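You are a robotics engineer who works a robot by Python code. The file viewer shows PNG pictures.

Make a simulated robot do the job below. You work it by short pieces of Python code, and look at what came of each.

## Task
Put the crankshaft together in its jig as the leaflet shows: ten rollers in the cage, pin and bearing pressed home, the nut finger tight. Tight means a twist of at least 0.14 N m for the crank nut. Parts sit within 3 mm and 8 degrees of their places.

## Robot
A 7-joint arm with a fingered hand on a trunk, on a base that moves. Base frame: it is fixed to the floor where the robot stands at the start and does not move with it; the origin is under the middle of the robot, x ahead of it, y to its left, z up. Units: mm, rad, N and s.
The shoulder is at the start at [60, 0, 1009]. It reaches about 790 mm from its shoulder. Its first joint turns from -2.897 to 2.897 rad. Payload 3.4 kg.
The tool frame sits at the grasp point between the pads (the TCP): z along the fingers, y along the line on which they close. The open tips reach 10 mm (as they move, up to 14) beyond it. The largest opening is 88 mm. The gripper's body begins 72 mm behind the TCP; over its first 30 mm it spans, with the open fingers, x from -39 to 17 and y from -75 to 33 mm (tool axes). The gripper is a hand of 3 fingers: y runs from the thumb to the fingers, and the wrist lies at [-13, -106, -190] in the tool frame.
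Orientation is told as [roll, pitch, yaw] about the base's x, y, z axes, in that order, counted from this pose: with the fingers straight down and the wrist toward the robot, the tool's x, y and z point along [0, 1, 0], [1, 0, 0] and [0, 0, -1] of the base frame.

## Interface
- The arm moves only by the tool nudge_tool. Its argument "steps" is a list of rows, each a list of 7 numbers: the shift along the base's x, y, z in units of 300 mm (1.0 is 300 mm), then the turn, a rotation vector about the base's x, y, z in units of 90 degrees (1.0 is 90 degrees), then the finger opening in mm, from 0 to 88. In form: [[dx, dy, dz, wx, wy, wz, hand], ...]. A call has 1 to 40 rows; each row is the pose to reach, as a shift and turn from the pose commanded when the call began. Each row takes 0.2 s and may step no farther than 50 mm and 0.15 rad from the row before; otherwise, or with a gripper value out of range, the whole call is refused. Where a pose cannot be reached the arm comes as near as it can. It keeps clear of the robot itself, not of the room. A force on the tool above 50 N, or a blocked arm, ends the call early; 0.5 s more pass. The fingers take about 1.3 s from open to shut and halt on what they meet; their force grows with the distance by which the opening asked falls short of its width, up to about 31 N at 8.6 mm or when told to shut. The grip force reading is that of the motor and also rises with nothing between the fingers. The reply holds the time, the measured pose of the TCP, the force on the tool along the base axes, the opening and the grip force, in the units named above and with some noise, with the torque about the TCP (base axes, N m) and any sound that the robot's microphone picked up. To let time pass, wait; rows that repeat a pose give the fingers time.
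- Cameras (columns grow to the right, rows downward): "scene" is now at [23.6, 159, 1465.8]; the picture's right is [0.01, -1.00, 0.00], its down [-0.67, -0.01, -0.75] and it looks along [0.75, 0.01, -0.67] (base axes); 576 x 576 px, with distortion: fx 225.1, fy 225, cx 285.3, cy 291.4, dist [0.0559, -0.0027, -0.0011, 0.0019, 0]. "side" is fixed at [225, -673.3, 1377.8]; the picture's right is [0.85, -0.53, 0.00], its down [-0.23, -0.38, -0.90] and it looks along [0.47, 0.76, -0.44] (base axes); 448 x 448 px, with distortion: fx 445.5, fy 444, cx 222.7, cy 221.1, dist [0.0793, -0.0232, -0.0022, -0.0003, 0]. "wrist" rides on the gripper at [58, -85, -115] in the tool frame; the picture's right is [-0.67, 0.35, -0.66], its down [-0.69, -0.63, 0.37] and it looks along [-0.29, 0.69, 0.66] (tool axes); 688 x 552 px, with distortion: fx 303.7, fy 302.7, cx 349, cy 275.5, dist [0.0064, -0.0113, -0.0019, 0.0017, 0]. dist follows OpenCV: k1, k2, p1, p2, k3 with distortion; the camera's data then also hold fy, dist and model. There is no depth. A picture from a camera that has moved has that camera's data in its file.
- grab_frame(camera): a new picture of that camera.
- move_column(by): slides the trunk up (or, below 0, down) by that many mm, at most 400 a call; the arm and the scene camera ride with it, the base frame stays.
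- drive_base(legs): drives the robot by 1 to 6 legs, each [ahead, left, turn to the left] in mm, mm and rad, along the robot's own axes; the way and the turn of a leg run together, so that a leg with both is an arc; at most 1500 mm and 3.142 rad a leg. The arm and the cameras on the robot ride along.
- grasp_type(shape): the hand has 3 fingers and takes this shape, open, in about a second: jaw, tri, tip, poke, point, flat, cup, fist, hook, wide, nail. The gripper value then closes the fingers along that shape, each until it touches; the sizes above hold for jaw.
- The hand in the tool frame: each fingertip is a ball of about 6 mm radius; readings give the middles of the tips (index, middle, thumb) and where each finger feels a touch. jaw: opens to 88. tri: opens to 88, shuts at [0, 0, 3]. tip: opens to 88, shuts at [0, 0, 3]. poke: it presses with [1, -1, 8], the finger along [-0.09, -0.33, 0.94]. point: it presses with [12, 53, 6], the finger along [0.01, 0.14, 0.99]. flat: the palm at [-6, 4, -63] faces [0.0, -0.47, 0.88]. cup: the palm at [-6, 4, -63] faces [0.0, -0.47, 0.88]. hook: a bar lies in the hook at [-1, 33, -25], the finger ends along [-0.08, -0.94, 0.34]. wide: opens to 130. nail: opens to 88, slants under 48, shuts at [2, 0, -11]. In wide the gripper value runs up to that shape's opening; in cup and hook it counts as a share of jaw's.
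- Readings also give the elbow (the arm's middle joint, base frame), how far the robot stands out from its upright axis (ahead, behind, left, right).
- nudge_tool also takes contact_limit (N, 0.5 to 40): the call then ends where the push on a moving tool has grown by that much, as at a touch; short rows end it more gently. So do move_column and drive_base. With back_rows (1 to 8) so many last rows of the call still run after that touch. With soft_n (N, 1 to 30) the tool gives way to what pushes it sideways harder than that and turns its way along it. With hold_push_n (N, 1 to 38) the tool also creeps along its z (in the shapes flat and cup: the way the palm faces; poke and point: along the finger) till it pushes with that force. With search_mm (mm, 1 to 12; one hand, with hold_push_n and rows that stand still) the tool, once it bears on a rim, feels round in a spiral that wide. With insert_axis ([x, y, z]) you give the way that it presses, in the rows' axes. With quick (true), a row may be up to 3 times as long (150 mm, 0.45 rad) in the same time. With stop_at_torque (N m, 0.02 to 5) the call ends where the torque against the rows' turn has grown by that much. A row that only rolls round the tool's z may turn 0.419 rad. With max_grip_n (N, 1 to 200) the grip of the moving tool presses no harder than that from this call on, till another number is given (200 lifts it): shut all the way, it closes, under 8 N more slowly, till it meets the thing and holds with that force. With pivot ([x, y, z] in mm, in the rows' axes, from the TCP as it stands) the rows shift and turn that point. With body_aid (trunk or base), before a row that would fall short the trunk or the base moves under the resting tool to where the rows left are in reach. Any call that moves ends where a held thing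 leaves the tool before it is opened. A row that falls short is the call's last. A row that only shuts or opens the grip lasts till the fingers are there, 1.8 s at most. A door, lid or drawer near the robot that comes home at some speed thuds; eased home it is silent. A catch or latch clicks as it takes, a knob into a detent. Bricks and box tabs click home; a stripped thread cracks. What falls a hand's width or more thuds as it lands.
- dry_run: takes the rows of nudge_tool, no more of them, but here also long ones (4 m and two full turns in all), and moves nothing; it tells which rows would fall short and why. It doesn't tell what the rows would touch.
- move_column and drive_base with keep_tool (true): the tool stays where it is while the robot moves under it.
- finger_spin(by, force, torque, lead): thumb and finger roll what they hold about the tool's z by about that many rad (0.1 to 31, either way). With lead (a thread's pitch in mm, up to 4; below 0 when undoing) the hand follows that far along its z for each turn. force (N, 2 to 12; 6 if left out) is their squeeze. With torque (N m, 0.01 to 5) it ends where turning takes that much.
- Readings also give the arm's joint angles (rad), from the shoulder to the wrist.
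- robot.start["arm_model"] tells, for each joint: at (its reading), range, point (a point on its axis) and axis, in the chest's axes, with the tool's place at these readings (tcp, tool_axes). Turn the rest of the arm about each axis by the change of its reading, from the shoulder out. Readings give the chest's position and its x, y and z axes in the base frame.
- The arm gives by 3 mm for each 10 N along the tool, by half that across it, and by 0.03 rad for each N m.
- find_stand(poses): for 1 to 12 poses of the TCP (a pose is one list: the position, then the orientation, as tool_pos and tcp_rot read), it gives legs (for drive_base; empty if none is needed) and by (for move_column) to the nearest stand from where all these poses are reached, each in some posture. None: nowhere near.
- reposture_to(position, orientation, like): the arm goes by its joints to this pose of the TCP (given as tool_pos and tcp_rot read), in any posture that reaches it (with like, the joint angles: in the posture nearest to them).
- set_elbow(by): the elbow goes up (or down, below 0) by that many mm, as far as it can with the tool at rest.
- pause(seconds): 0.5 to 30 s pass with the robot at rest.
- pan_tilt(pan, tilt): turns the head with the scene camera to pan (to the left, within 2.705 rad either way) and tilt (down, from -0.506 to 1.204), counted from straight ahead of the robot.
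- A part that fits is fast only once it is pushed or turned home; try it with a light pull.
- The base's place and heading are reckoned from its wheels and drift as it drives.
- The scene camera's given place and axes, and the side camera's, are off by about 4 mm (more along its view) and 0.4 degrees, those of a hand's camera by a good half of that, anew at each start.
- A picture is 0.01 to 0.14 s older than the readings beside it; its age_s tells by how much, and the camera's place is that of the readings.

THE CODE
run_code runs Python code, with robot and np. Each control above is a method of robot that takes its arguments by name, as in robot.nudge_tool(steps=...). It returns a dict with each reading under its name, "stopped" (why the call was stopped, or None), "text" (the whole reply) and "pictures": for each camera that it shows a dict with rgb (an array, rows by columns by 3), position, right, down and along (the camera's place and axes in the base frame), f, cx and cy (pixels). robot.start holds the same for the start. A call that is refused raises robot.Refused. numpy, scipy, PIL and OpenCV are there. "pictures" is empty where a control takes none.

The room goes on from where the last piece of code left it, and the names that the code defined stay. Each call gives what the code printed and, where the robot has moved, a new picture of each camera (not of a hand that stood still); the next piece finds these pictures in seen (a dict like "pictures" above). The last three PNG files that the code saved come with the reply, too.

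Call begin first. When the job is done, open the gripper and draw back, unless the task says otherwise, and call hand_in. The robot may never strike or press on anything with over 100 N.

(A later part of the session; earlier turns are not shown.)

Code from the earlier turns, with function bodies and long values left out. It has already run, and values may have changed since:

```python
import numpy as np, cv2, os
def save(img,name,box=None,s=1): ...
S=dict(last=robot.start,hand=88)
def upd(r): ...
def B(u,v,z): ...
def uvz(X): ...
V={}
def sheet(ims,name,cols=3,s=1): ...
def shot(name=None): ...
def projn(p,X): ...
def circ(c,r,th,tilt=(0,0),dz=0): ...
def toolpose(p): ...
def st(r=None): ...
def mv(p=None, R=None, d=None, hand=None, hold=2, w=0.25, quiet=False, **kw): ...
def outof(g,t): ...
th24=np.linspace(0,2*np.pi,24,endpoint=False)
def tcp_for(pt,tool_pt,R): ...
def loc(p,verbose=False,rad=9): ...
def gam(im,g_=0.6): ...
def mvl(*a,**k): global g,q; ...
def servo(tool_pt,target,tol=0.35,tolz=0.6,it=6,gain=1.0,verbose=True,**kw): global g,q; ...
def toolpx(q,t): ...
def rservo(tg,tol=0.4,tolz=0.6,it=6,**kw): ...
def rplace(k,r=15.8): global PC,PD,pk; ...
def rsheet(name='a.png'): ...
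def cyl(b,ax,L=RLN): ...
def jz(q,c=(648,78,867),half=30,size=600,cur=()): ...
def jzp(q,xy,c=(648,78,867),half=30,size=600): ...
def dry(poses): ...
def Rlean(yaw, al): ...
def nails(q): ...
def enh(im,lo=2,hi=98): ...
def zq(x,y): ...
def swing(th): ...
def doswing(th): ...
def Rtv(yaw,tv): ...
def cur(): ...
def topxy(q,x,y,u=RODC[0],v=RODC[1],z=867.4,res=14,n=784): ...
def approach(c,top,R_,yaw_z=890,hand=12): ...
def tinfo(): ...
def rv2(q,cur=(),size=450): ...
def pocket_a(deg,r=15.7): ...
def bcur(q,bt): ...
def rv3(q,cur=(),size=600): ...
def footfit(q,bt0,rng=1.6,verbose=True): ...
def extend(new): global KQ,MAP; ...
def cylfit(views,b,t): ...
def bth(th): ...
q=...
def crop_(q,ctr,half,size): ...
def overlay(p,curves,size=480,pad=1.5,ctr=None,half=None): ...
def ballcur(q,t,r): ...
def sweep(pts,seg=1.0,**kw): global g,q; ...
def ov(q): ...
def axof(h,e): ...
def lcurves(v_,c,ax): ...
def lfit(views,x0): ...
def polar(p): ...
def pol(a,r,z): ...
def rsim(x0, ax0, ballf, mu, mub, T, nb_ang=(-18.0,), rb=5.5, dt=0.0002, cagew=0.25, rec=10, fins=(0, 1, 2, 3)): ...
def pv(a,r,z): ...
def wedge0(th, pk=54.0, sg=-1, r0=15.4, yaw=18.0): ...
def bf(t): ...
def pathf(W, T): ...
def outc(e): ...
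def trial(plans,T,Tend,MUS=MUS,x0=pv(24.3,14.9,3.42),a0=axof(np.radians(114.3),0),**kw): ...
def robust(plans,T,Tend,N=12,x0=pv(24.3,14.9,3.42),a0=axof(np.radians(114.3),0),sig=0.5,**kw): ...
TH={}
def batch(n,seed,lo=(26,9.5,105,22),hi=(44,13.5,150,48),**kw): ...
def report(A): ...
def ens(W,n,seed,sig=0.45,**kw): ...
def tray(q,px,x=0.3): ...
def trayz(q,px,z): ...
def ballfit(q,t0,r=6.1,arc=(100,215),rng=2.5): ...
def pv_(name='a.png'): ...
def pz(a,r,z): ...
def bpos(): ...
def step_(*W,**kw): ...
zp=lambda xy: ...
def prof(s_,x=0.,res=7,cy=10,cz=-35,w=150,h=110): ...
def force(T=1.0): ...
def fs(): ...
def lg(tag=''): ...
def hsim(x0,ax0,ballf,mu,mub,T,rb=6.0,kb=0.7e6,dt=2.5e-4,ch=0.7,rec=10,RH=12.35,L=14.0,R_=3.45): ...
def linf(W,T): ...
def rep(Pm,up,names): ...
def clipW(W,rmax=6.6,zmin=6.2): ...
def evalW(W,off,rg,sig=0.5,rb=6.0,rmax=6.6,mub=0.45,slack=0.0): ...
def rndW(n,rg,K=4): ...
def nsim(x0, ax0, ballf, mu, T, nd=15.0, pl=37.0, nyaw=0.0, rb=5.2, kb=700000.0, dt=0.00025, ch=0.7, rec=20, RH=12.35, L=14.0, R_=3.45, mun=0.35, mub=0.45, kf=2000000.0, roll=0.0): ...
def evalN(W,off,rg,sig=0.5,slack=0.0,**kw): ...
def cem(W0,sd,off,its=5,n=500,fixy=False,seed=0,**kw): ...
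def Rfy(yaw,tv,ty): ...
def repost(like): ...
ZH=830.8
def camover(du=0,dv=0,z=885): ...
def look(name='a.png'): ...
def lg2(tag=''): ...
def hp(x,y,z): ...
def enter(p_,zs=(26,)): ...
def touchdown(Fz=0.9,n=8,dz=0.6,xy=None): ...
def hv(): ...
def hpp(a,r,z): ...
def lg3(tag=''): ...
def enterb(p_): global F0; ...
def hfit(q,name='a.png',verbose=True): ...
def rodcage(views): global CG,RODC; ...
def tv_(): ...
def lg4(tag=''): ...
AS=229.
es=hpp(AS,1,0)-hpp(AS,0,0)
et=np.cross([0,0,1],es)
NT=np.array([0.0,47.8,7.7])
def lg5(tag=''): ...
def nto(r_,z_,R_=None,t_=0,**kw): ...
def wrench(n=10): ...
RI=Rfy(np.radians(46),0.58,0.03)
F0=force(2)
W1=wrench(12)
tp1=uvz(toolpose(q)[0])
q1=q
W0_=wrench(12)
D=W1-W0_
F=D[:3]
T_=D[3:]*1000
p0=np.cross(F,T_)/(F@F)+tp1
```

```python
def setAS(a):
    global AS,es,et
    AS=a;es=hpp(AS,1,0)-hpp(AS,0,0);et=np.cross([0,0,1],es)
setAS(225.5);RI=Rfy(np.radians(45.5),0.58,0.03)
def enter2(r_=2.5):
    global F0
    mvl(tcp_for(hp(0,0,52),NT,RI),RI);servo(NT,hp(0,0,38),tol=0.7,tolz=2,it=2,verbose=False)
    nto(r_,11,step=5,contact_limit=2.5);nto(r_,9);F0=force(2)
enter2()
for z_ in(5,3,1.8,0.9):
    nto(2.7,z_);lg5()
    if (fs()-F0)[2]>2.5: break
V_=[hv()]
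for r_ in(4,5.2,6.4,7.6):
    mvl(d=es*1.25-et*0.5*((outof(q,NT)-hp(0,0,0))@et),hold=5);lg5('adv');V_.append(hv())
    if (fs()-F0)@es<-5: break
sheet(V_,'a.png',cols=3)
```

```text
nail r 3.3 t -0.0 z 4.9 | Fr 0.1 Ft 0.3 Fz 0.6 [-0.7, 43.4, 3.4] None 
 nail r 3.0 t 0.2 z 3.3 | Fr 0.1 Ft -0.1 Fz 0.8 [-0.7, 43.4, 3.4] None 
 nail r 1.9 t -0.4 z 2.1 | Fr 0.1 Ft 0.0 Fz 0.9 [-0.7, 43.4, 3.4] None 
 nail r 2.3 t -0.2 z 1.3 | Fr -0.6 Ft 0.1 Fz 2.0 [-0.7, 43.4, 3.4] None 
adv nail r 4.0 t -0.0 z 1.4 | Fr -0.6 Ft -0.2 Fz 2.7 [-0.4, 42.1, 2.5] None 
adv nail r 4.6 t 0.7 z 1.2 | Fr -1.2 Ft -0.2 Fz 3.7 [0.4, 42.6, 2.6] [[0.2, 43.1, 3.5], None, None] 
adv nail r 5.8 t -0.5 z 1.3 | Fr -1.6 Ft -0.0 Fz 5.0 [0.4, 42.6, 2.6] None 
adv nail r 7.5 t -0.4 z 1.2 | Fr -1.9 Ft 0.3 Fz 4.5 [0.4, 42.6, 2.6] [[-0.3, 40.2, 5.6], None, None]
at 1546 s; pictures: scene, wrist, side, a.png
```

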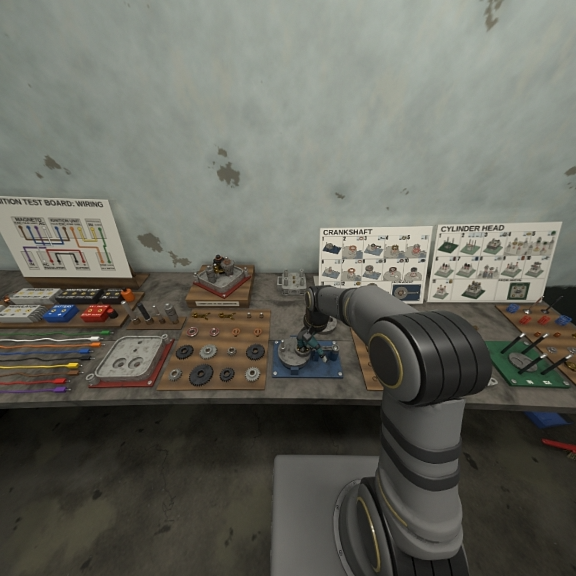

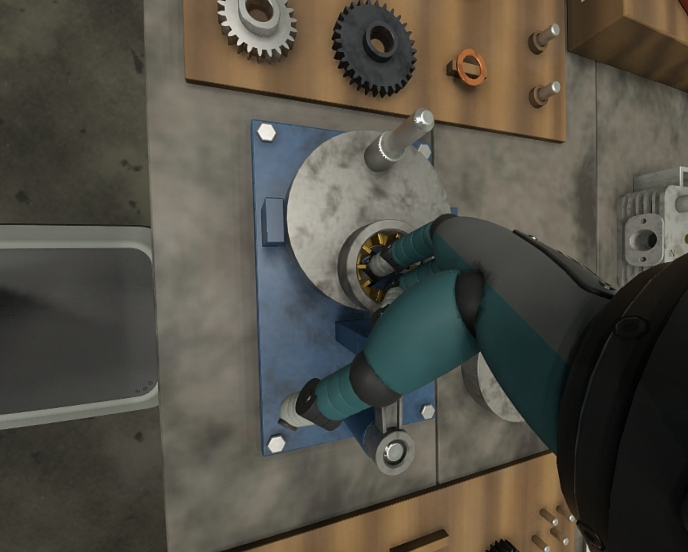

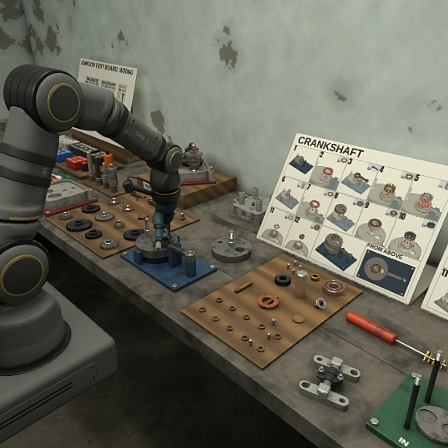

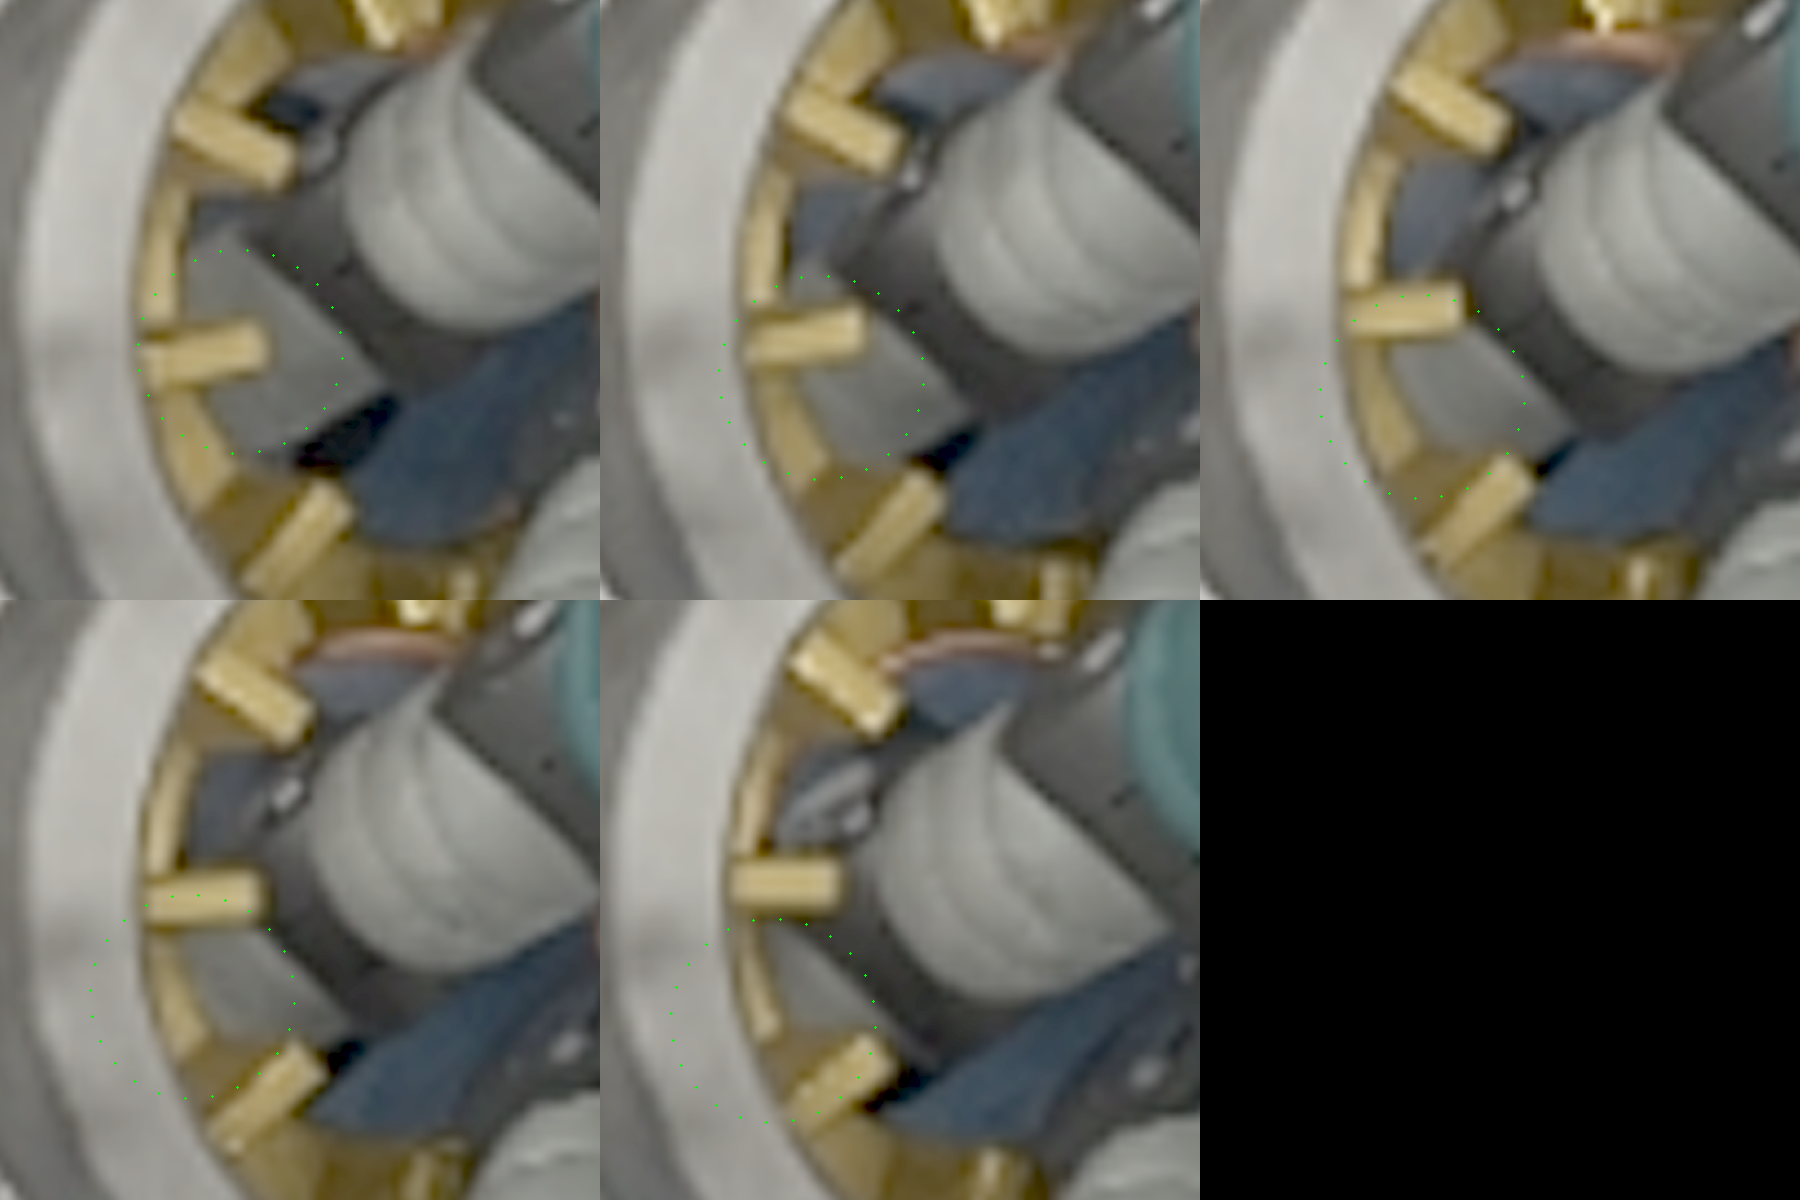

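```python
def hv2(z=10,half=24): return enh(overlay(q,[circ(hp(0,0,0),12.35,th24)],size=600,half=half,ctr=projn(q,B(*hp(-2,0,z+6)))))
V_=[hv2()]
for i in range(2):
    mvl(d=(0,0,2.5),step=0.8,hold=4);lg5('up');V_.append(hv2())
sheet(V_,'a.png',cols=3)
```

```text
up nail r 7.6 t -0.2 z 2.7 | Fr -1.6 Ft -0.0 Fz -0.5 [0.4, 42.6, 2.6] [[0.3, 39.5, 5.2], None, None] 
up nail r 7.2 t -0.2 z 5.2 | Fr -1.9 Ft 0.3 Fz -0.4 [0.4, 42.6, 2.6] [[-0.1, 39.3, 6.2], None, None]
at 1551 s; pictures: scene, wrist, side, a.png
```

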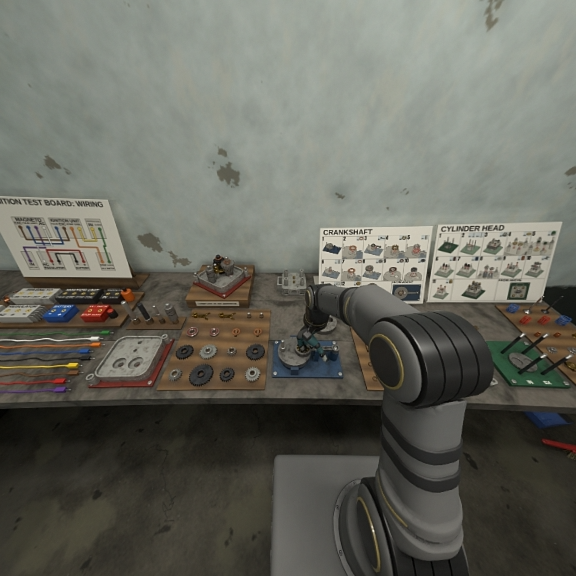

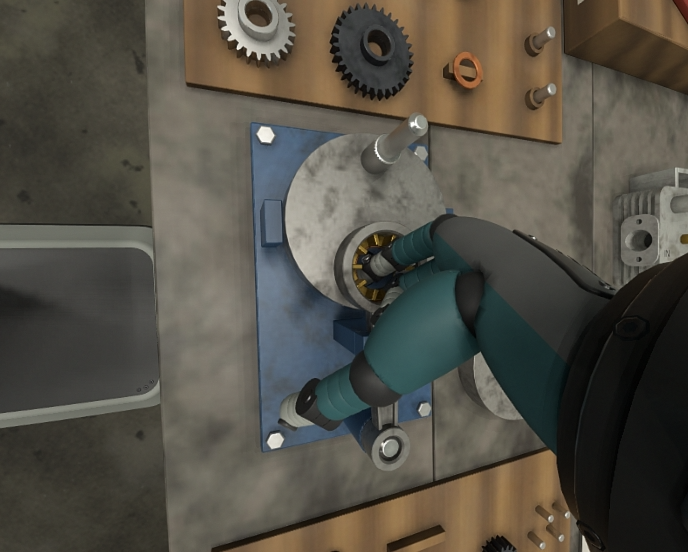

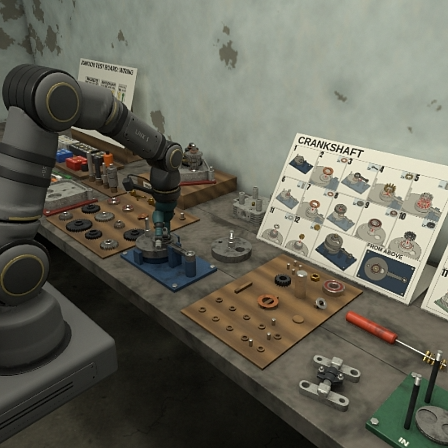

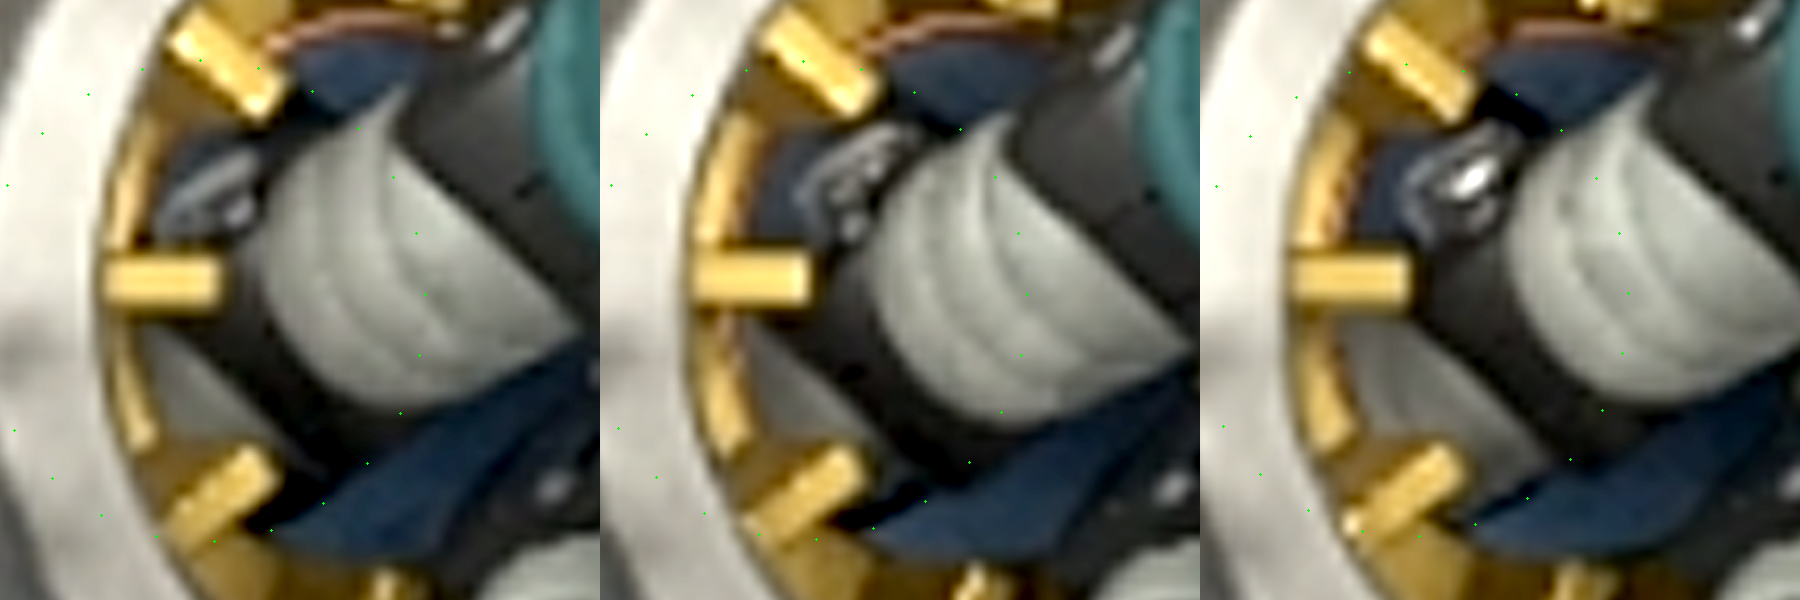

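```python
V_=[]
for i in range(3):
    mvl(d=(0,0,2.5),step=0.8,hold=4);lg5('up');V_.append(hv2())
sheet(V_,'a.png',cols=3)
```

```text
up nail r 7.4 t 0.3 z 8.0 | Fr -2.0 Ft -0.1 Fz -0.8 [0.4, 42.6, 2.6] [[0.7, 39.5, 6.3], None, None] 
up nail r 7.1 t -0.1 z 10.5 | Fr -2.5 Ft -0.3 Fz -1.0 [0.3, 41.5, 3.0] [[-1.3, 39.3, 5.5], None, None] 
up nail r 7.2 t -0.1 z 13.6 | Fr -1.7 Ft 0.2 Fz -0.3 [0.4, 42.8, 3.4] [[0.0, 39.4, 6.0], None, None]
at 1556 s; pictures: scene, wrist, side, a.png
```

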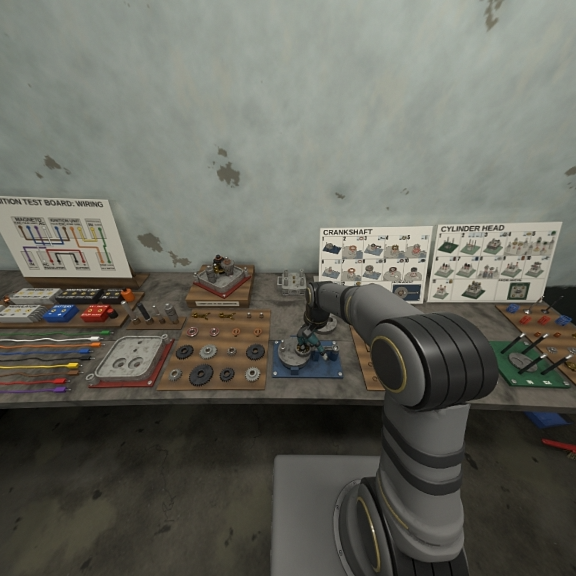

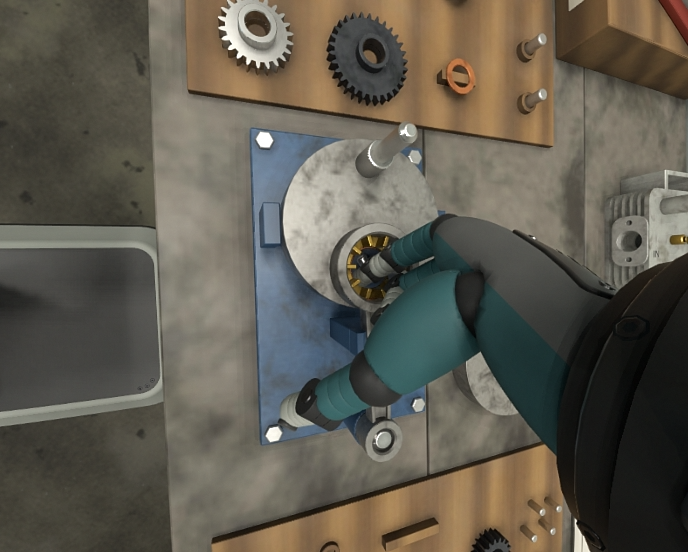

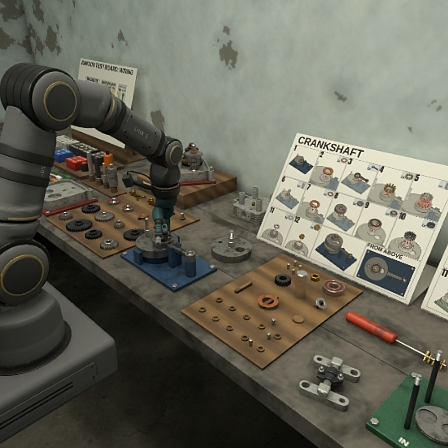

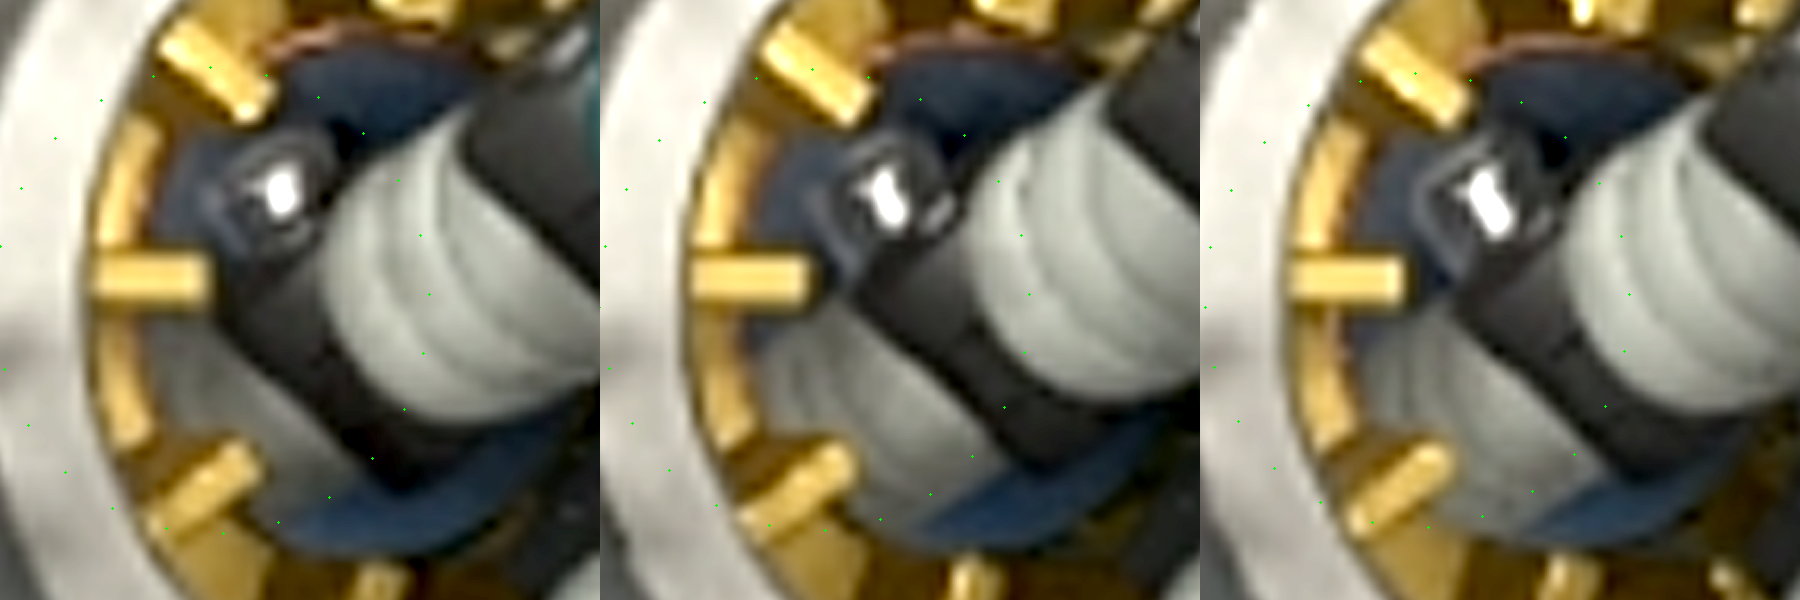

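```python
mvl(d=-es*5.5,step=2);H=look();rodcage([q])
```

```text
c [4.6 1.3] ang 15 r 4.8 head 303 along 1.5 off 4.5 len 12.6 wid 2.2
rod [633.98  68.94 867.4 ] cage [634.33  69.36] 8.5
at 1559 s; pictures: scene, wrist, side, a.png
```

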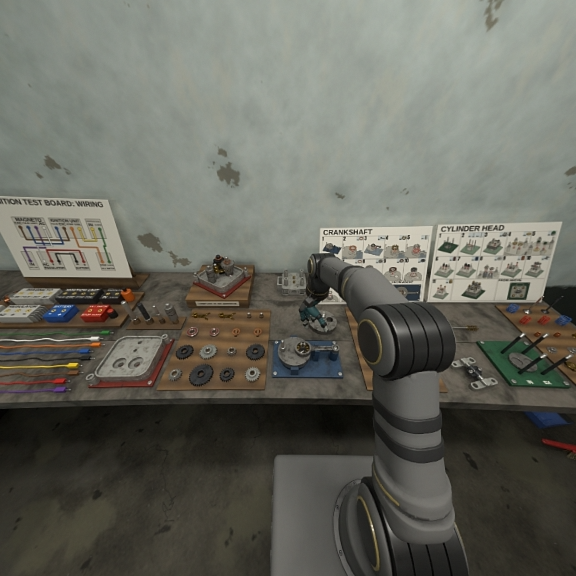

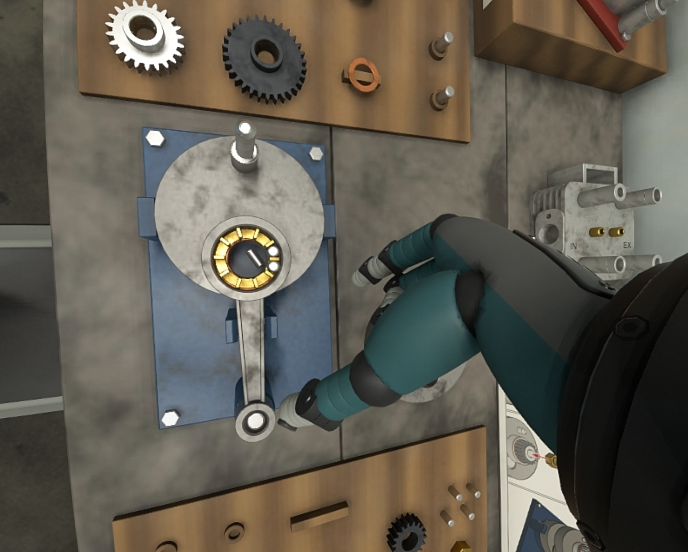

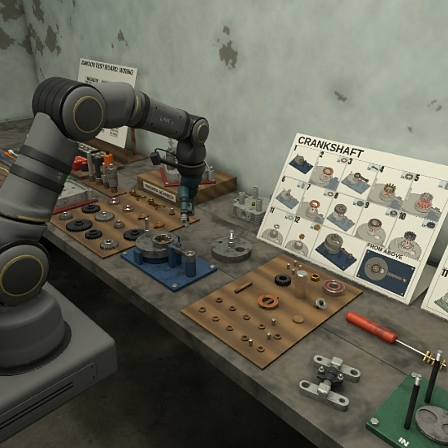

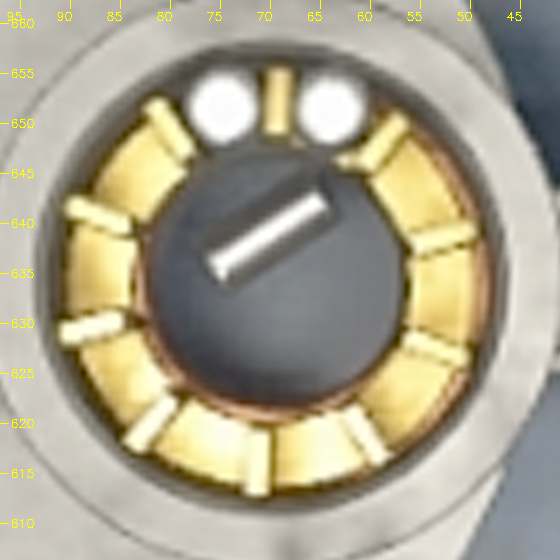

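```python
mvl(d=(0,0,40));ims=[]
for shp,op in(('jaw',74),('jaw',55),('tri',74),('tri',55),('tri',30),('tri',5),('flat',88),('wide',90)):
    if S['last']['shape']!=shp: upd(robot.grasp_type(shape=shp))
    S['hand']=op;g=mv(hand=op,hold=3,quiet=True);tp=np.array(S['last']['fingertips']);print(shp,op,tp.tolist(),S['last']['finger_gap']);TH[shp,op]=g
    ims.append(gam(overlay(g,[ballcur(g,tp[0],5.4),ballcur(g,tp[1],5.4)],size=450,half=50,ctr=toolpx(g,(tp[0]+tp[1])/2)+[20,-10]),0.7))
sheet(ims,'a.png',cols=4)
for k_,v_ in list(V.items())[-12:]:
    try: print(k_,v_['tips'])
    except Exception as e: pass
```

```text
jaw 74 [[4.5, 43.2, 2.7], [-9.1, 42.9, 2.9], [0.9, -42.7, 2.0]] 73.0
jaw 55 [[5.6, 33.0, 2.5], [-8.5, 34.0, 3.4], [0.6, -34.0, 2.8]] 55.2
tri 74 [[8.7, 42.8, 2.7], [-8.0, 42.6, 3.1], [0.0, -44.3, 3.2]] 75.0
tri 55 [[7.1, 32.8, 3.3], [-7.7, 33.7, 3.0], [-0.3, -33.6, 3.2]] 54.4
tri 30 [[7.4, 21.0, 4.0], [-8.7, 20.4, 3.4], [-0.6, -22.1, 3.1]] 28.1
tri 5 [[7.1, 9.5, 3.2], [-8.5, 8.4, 2.6], [0.0, -8.7, 2.6]] 5.4
flat 88 [[9.9, 81.2, -20.6], [-9.5, 88.9, -16.4], [33.8, 46.7, -39.2]] 0.0
wide 90 [[5.0, 51.4, 1.9], [-9.1, 51.7, 2.5], [0.2, -50.9, 1.1]] 88.7
touch [[0.1, 12.7, 2.5], [-8.3, -3.3, -39.1], [0.8, -14.0, 3.6]]
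at 1576 s; pictures: scene, wrist, side, a.png
```

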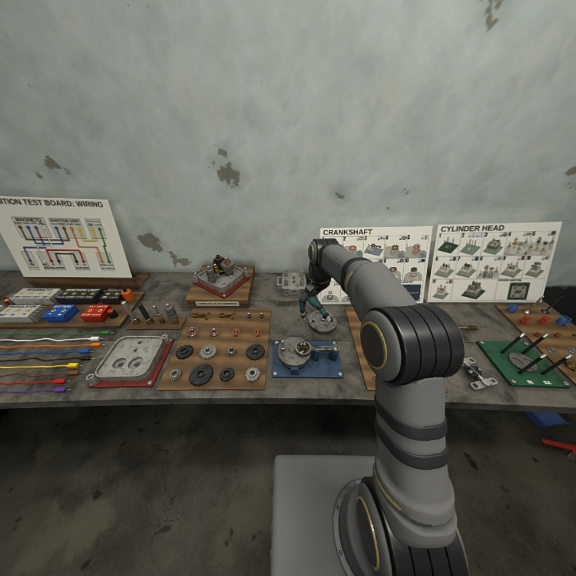

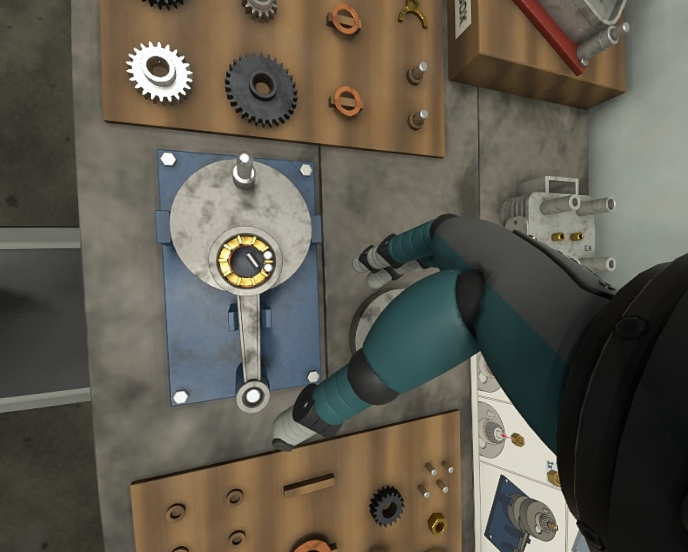

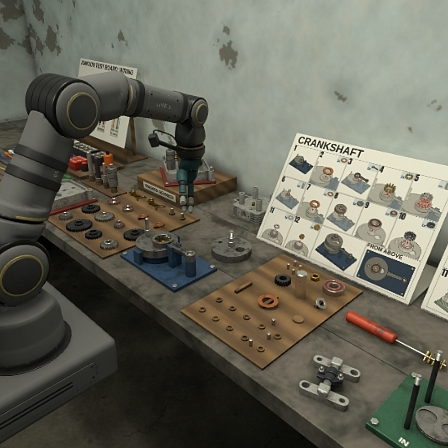

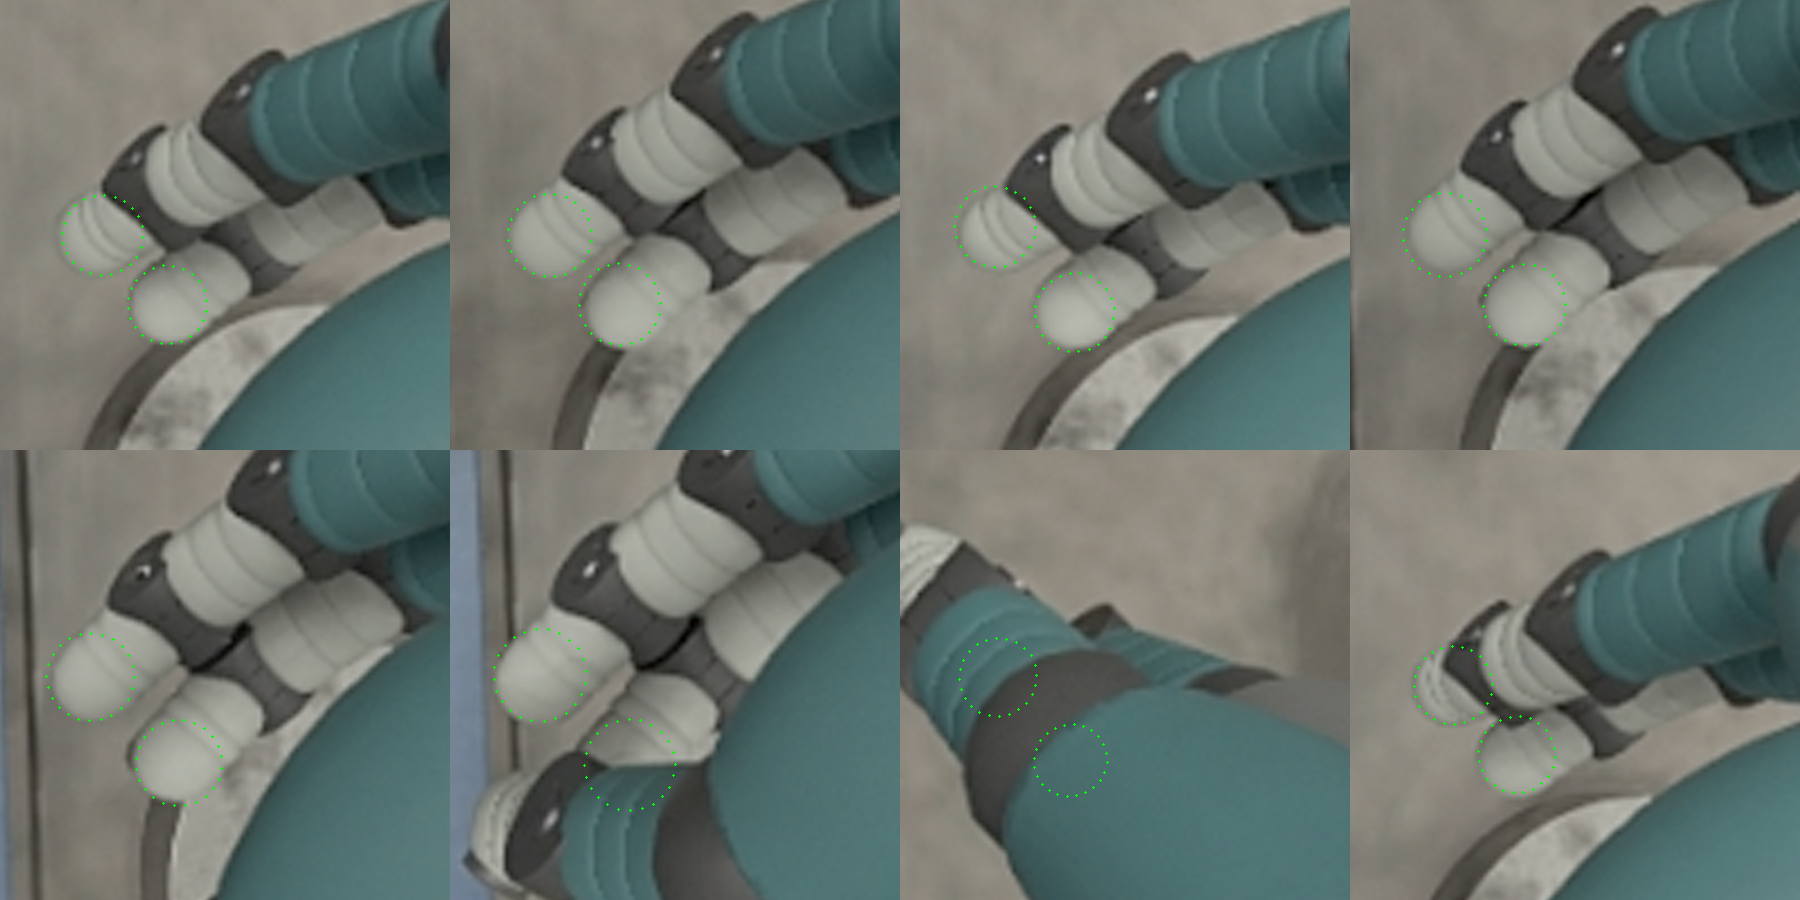

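```python
mvl(d=(-30,0,40))
upd(robot.grasp_type(shape='jaw'));S['hand']=88
mvl(hand=74,hold=4);st()
FK=np.array([-2.1,43.0,2.8])
for yw in (-0.72,-1.0,2.0):
    R_=Rtv(yw,0.25);print(yw);dry([(tcp_for(hp(0,0,120),FK,R_),R_),(tcp_for(hp(0,0,5),FK,R_),R_)])
```

```text
t 1579.5 gap 72.5 grip 0.0 tips [[5.9, 42.8, 3.1], [-9.0, 42.5, 3.3], [0.5, -43.4, 2.0]] touch None F [0.16, 0.11, -0.21] T [-0.01, 0.01, -0.01] stop None
-0.72
every row is in reach
fingertips at the last pose, as now bent (base frame): [[607.0, 211.0, 835.0], [601.0, 199.0, 835.0], [531.0, 247.0, 857.0]]
-1.0
every row is in reach
fingertips at the last pose, as now bent (base frame): [[609.0, 210.0, 835.0], [599.0, 200.0, 835.0], [546.0, 265.0, 857.0]]
2.0
every row is in reach
fingertips at the last pose, as now bent (base frame): [[599.0, 201.0, 835.0], [610.0, 209.0, 835.0], [654.0, 137.0, 857.0]]
at 1580 s; pictures: scene, wrist, side
```

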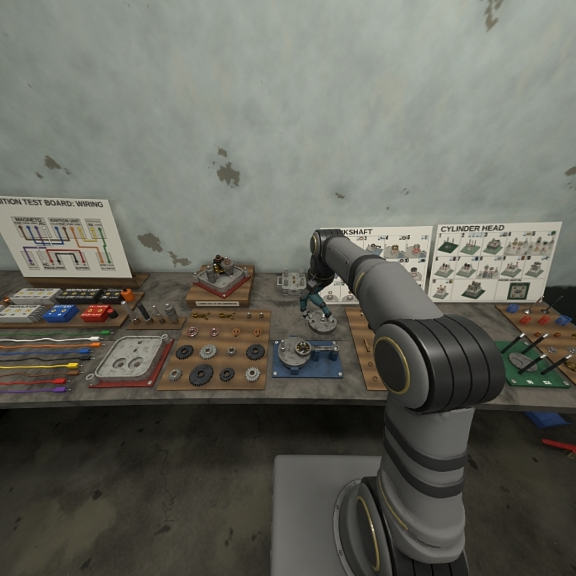

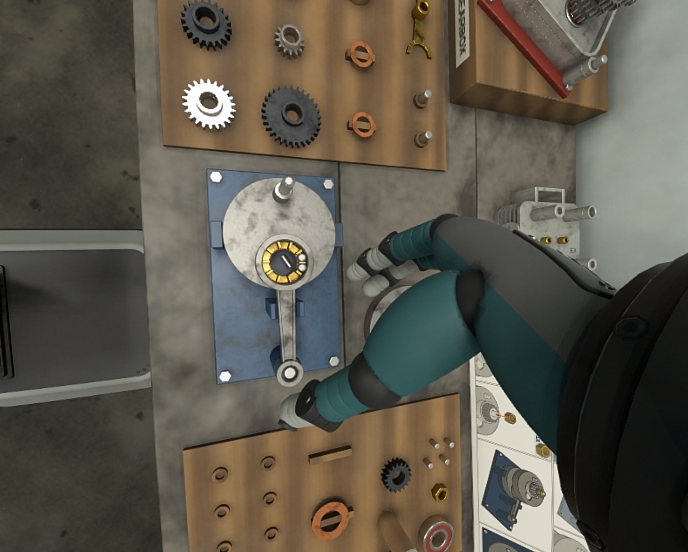

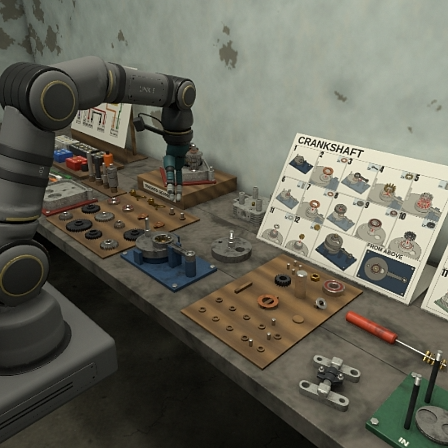

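```python
RK=Rtv(-0.72,0.25)
mvl(tcp_for(hp(10,0,140),FK,RK),RK)
print(S['last']['joint angles'],q['nin'],q['sig'])
mvl(tcp_for(hp(0,0,60),FK,RK),RK)
print(S['last']['joint angles'],q['nin'],q['sig']);st()
print(outof(q,FK),outof(q,(0.5,-43.4,2)))
save(jz(q,c=hp(0,0,45),half=70,size=800,cur=[ballcur(q,(5.4,43,2.8),5.5),ballcur(q,(-9,43,3),5.5)]),'a.png')
```

```text
[-0.344, 0.042, 0.134, 1.873, -0.417, 1.114, 1.368] 186 0.2682430207247859
[-0.358, 0.119, 0.138, 2.051, -0.503, 0.894, 1.518] 133 0.19896043172886563
t 1583.9 gap 72.5 grip 0.0 tips [[5.9, 42.8, 3.1], [-9.0, 42.5, 3.3], [0.5, -43.4, 2.0]] touch None F [-0.44, 0.03, -0.45] T [-0.02, 0.02, 0.0] stop None
[634.89  67.54 891.21] [573.77 124.49 913.4 ]
at 1584 s; pictures: scene, wrist, side, a.png
```

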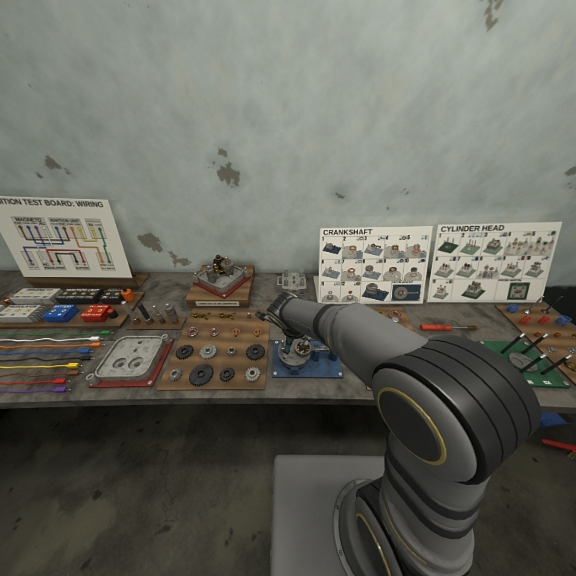

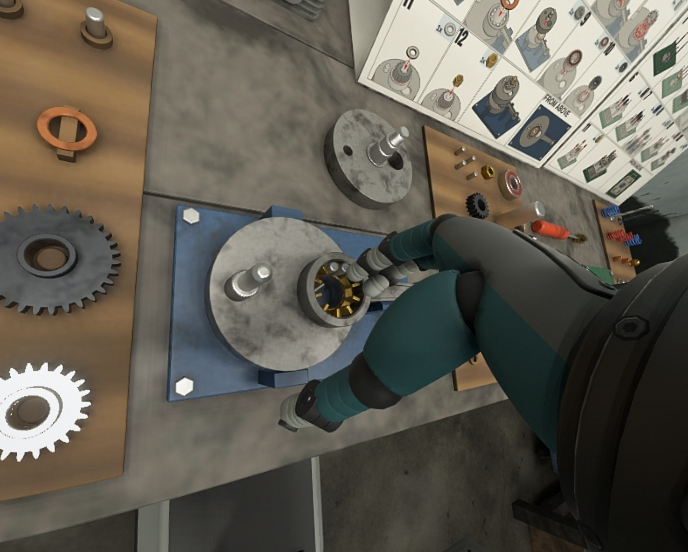

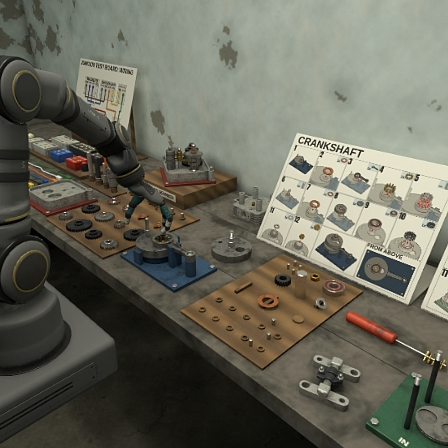

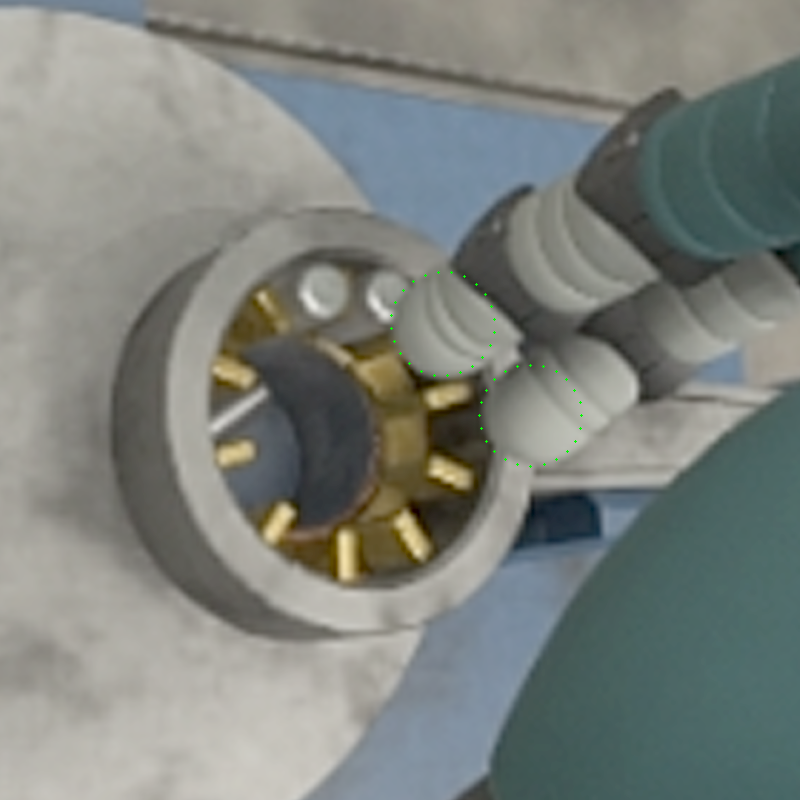

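```python
I1=ballfit(q,(5.4,43,2.8),r=5.5,arc=(110,270),rng=1.5);M1=ballfit(q,(-9,43,3),r=5.5,arc=(150,290),rng=1.5);print(I1,M1)
FK=np.array([-1.8,43.0,2.9])
yk=-0.72;ey=np.array([np.cos(yk),np.sin(yk),0]);ex=np.array([-np.sin(yk),np.cos(yk),0])
def lgk(tag=''):
    F=fs()-F0;L=S['last'];p_=outof(q,FK)-hp(0,0,0);tp=np.array(L['fingertips'])
    print(tag,'fork x %.1f y %.1f z %.1f | Fx %.1f Fy %.1f Fz %.1f'%(p_@ex,p_@ey,p_[2],F@ex,F@ey,F[2]),tp[0],tp[1],L.get('touch'),L['stopped'] or '')
mvl(d=hp(0,0,44)-outof(q,FK));servo(FK,hp(0,0,44),tol=0.4,tolz=1.5,verbose=False)
F0=force(1.5);lgk();ims=[jz(q,c=hp(0,0,30),half=60,size=500)]
for z in (36,30,24):
    mvl(d=hp(0,0,z)-outof(q,FK),step=3,hold=4,contact_limit=4);lgk();ims.append(jz(q,c=hp(0,0,30),half=60,size=500))
    if S['last']['stopped']: break
sheet(ims,'a.png',cols=2)
```

```text
[ 5.1  42.85  2.8 ] [-9.15 43.45  3.  ]
 fork x 0.1 y 0.1 z 44.5 | Fx 0.0 Fy 0.0 Fz 0.0 [ 5.9 42.8  3.1] [-9.  42.5  3.3] None 
 fork x -0.4 y 0.5 z 36.3 | Fx 0.4 Fy 0.1 Fz 0.9 [ 5.9 42.8  3.1] [-9.  42.5  3.3] None 
 fork x 0.1 y 0.6 z 30.3 | Fx -0.6 Fy -0.3 Fz 0.6 [ 5.9 42.8  3.1] [-9.  42.5  3.3] None 
at [604.82  97.2  871.21] cmd [604.74  96.35 871.05] t 1594.4 gap 72.5 grip 0.0 tips [[5.9, 42.8, 3.1], [-9.0, 42.5, 3.3], [0.5, -43.4, 2.0]] touch None F [-0.9, 0.2, 3.0] T [-0.08, -0.14, -0.02] stop stopped in row 3: the force on the tool changed by as much as was asked; the commanded pose now lies on the row's line, as far along as the tool got
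Traceback (most recent call last):
  File "code235", line 10, in <module>
    mvl(d=hp(0,0,z)-outof(q,FK),step=3,hold=4,contact_limit=4);lgk();ims.append(jz(q,c=hp(0,0,30),half=60,size=500))
                                                               ~~~^^
  File "code235", line 5, in lgk
    F=fs()-F0;L=S['last'];p_=outof(q,FK)-hp(0,0,0);tp=np.array(L['fingertips'])
      ~~^^
  File "code192", line 3, in fs
    def fs(): L=S['last'];return uvz(np.array(L['mean force']))
                                              ~^^^^^^^^^^^^^^
KeyError: 'mean force'
at 1594 s; pictures: scene, wrist, side
```

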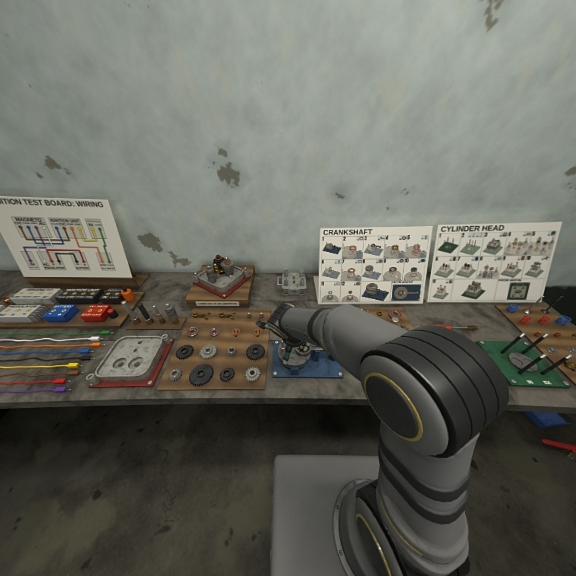

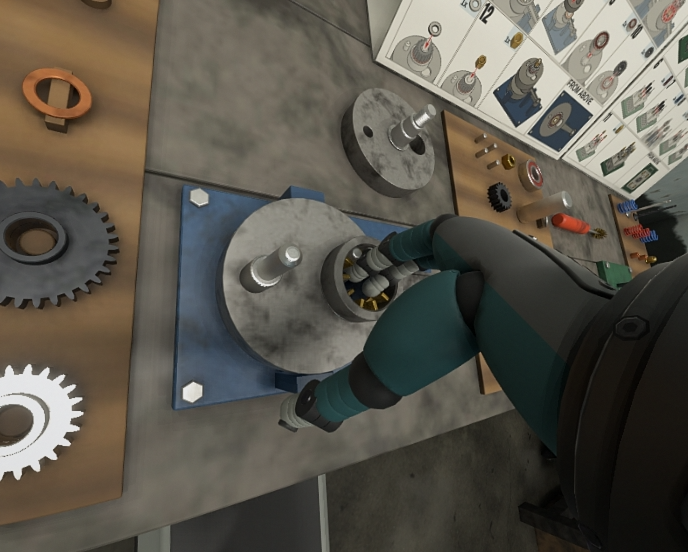

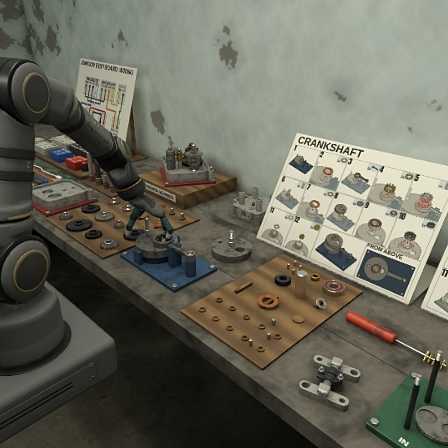

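```python
force(1.0);lgk()
g=shot();q=loc(g)
ims.append(jz(q,c=hp(0,0,30),half=60,size=500))
sheet(ims,'a.png',cols=2)
save(jz(q,c=hp(0,0,32),half=50,size=900),'b.png')
print(wrench(6))
```

```text
fork x 0.1 y 0.5 z 28.4 | Fx 0.6 Fy -0.7 Fz 1.8 [ 5.9 42.8  3.1] [-9.  42.5  3.3] [None, [-11.5, 50.1, -3.8], None] 
[ 0.01  0.9   2.25 -0.05 -0.02  0.02]
at 1602 s; pictures: scene, wrist, side, a.png, b.png
```

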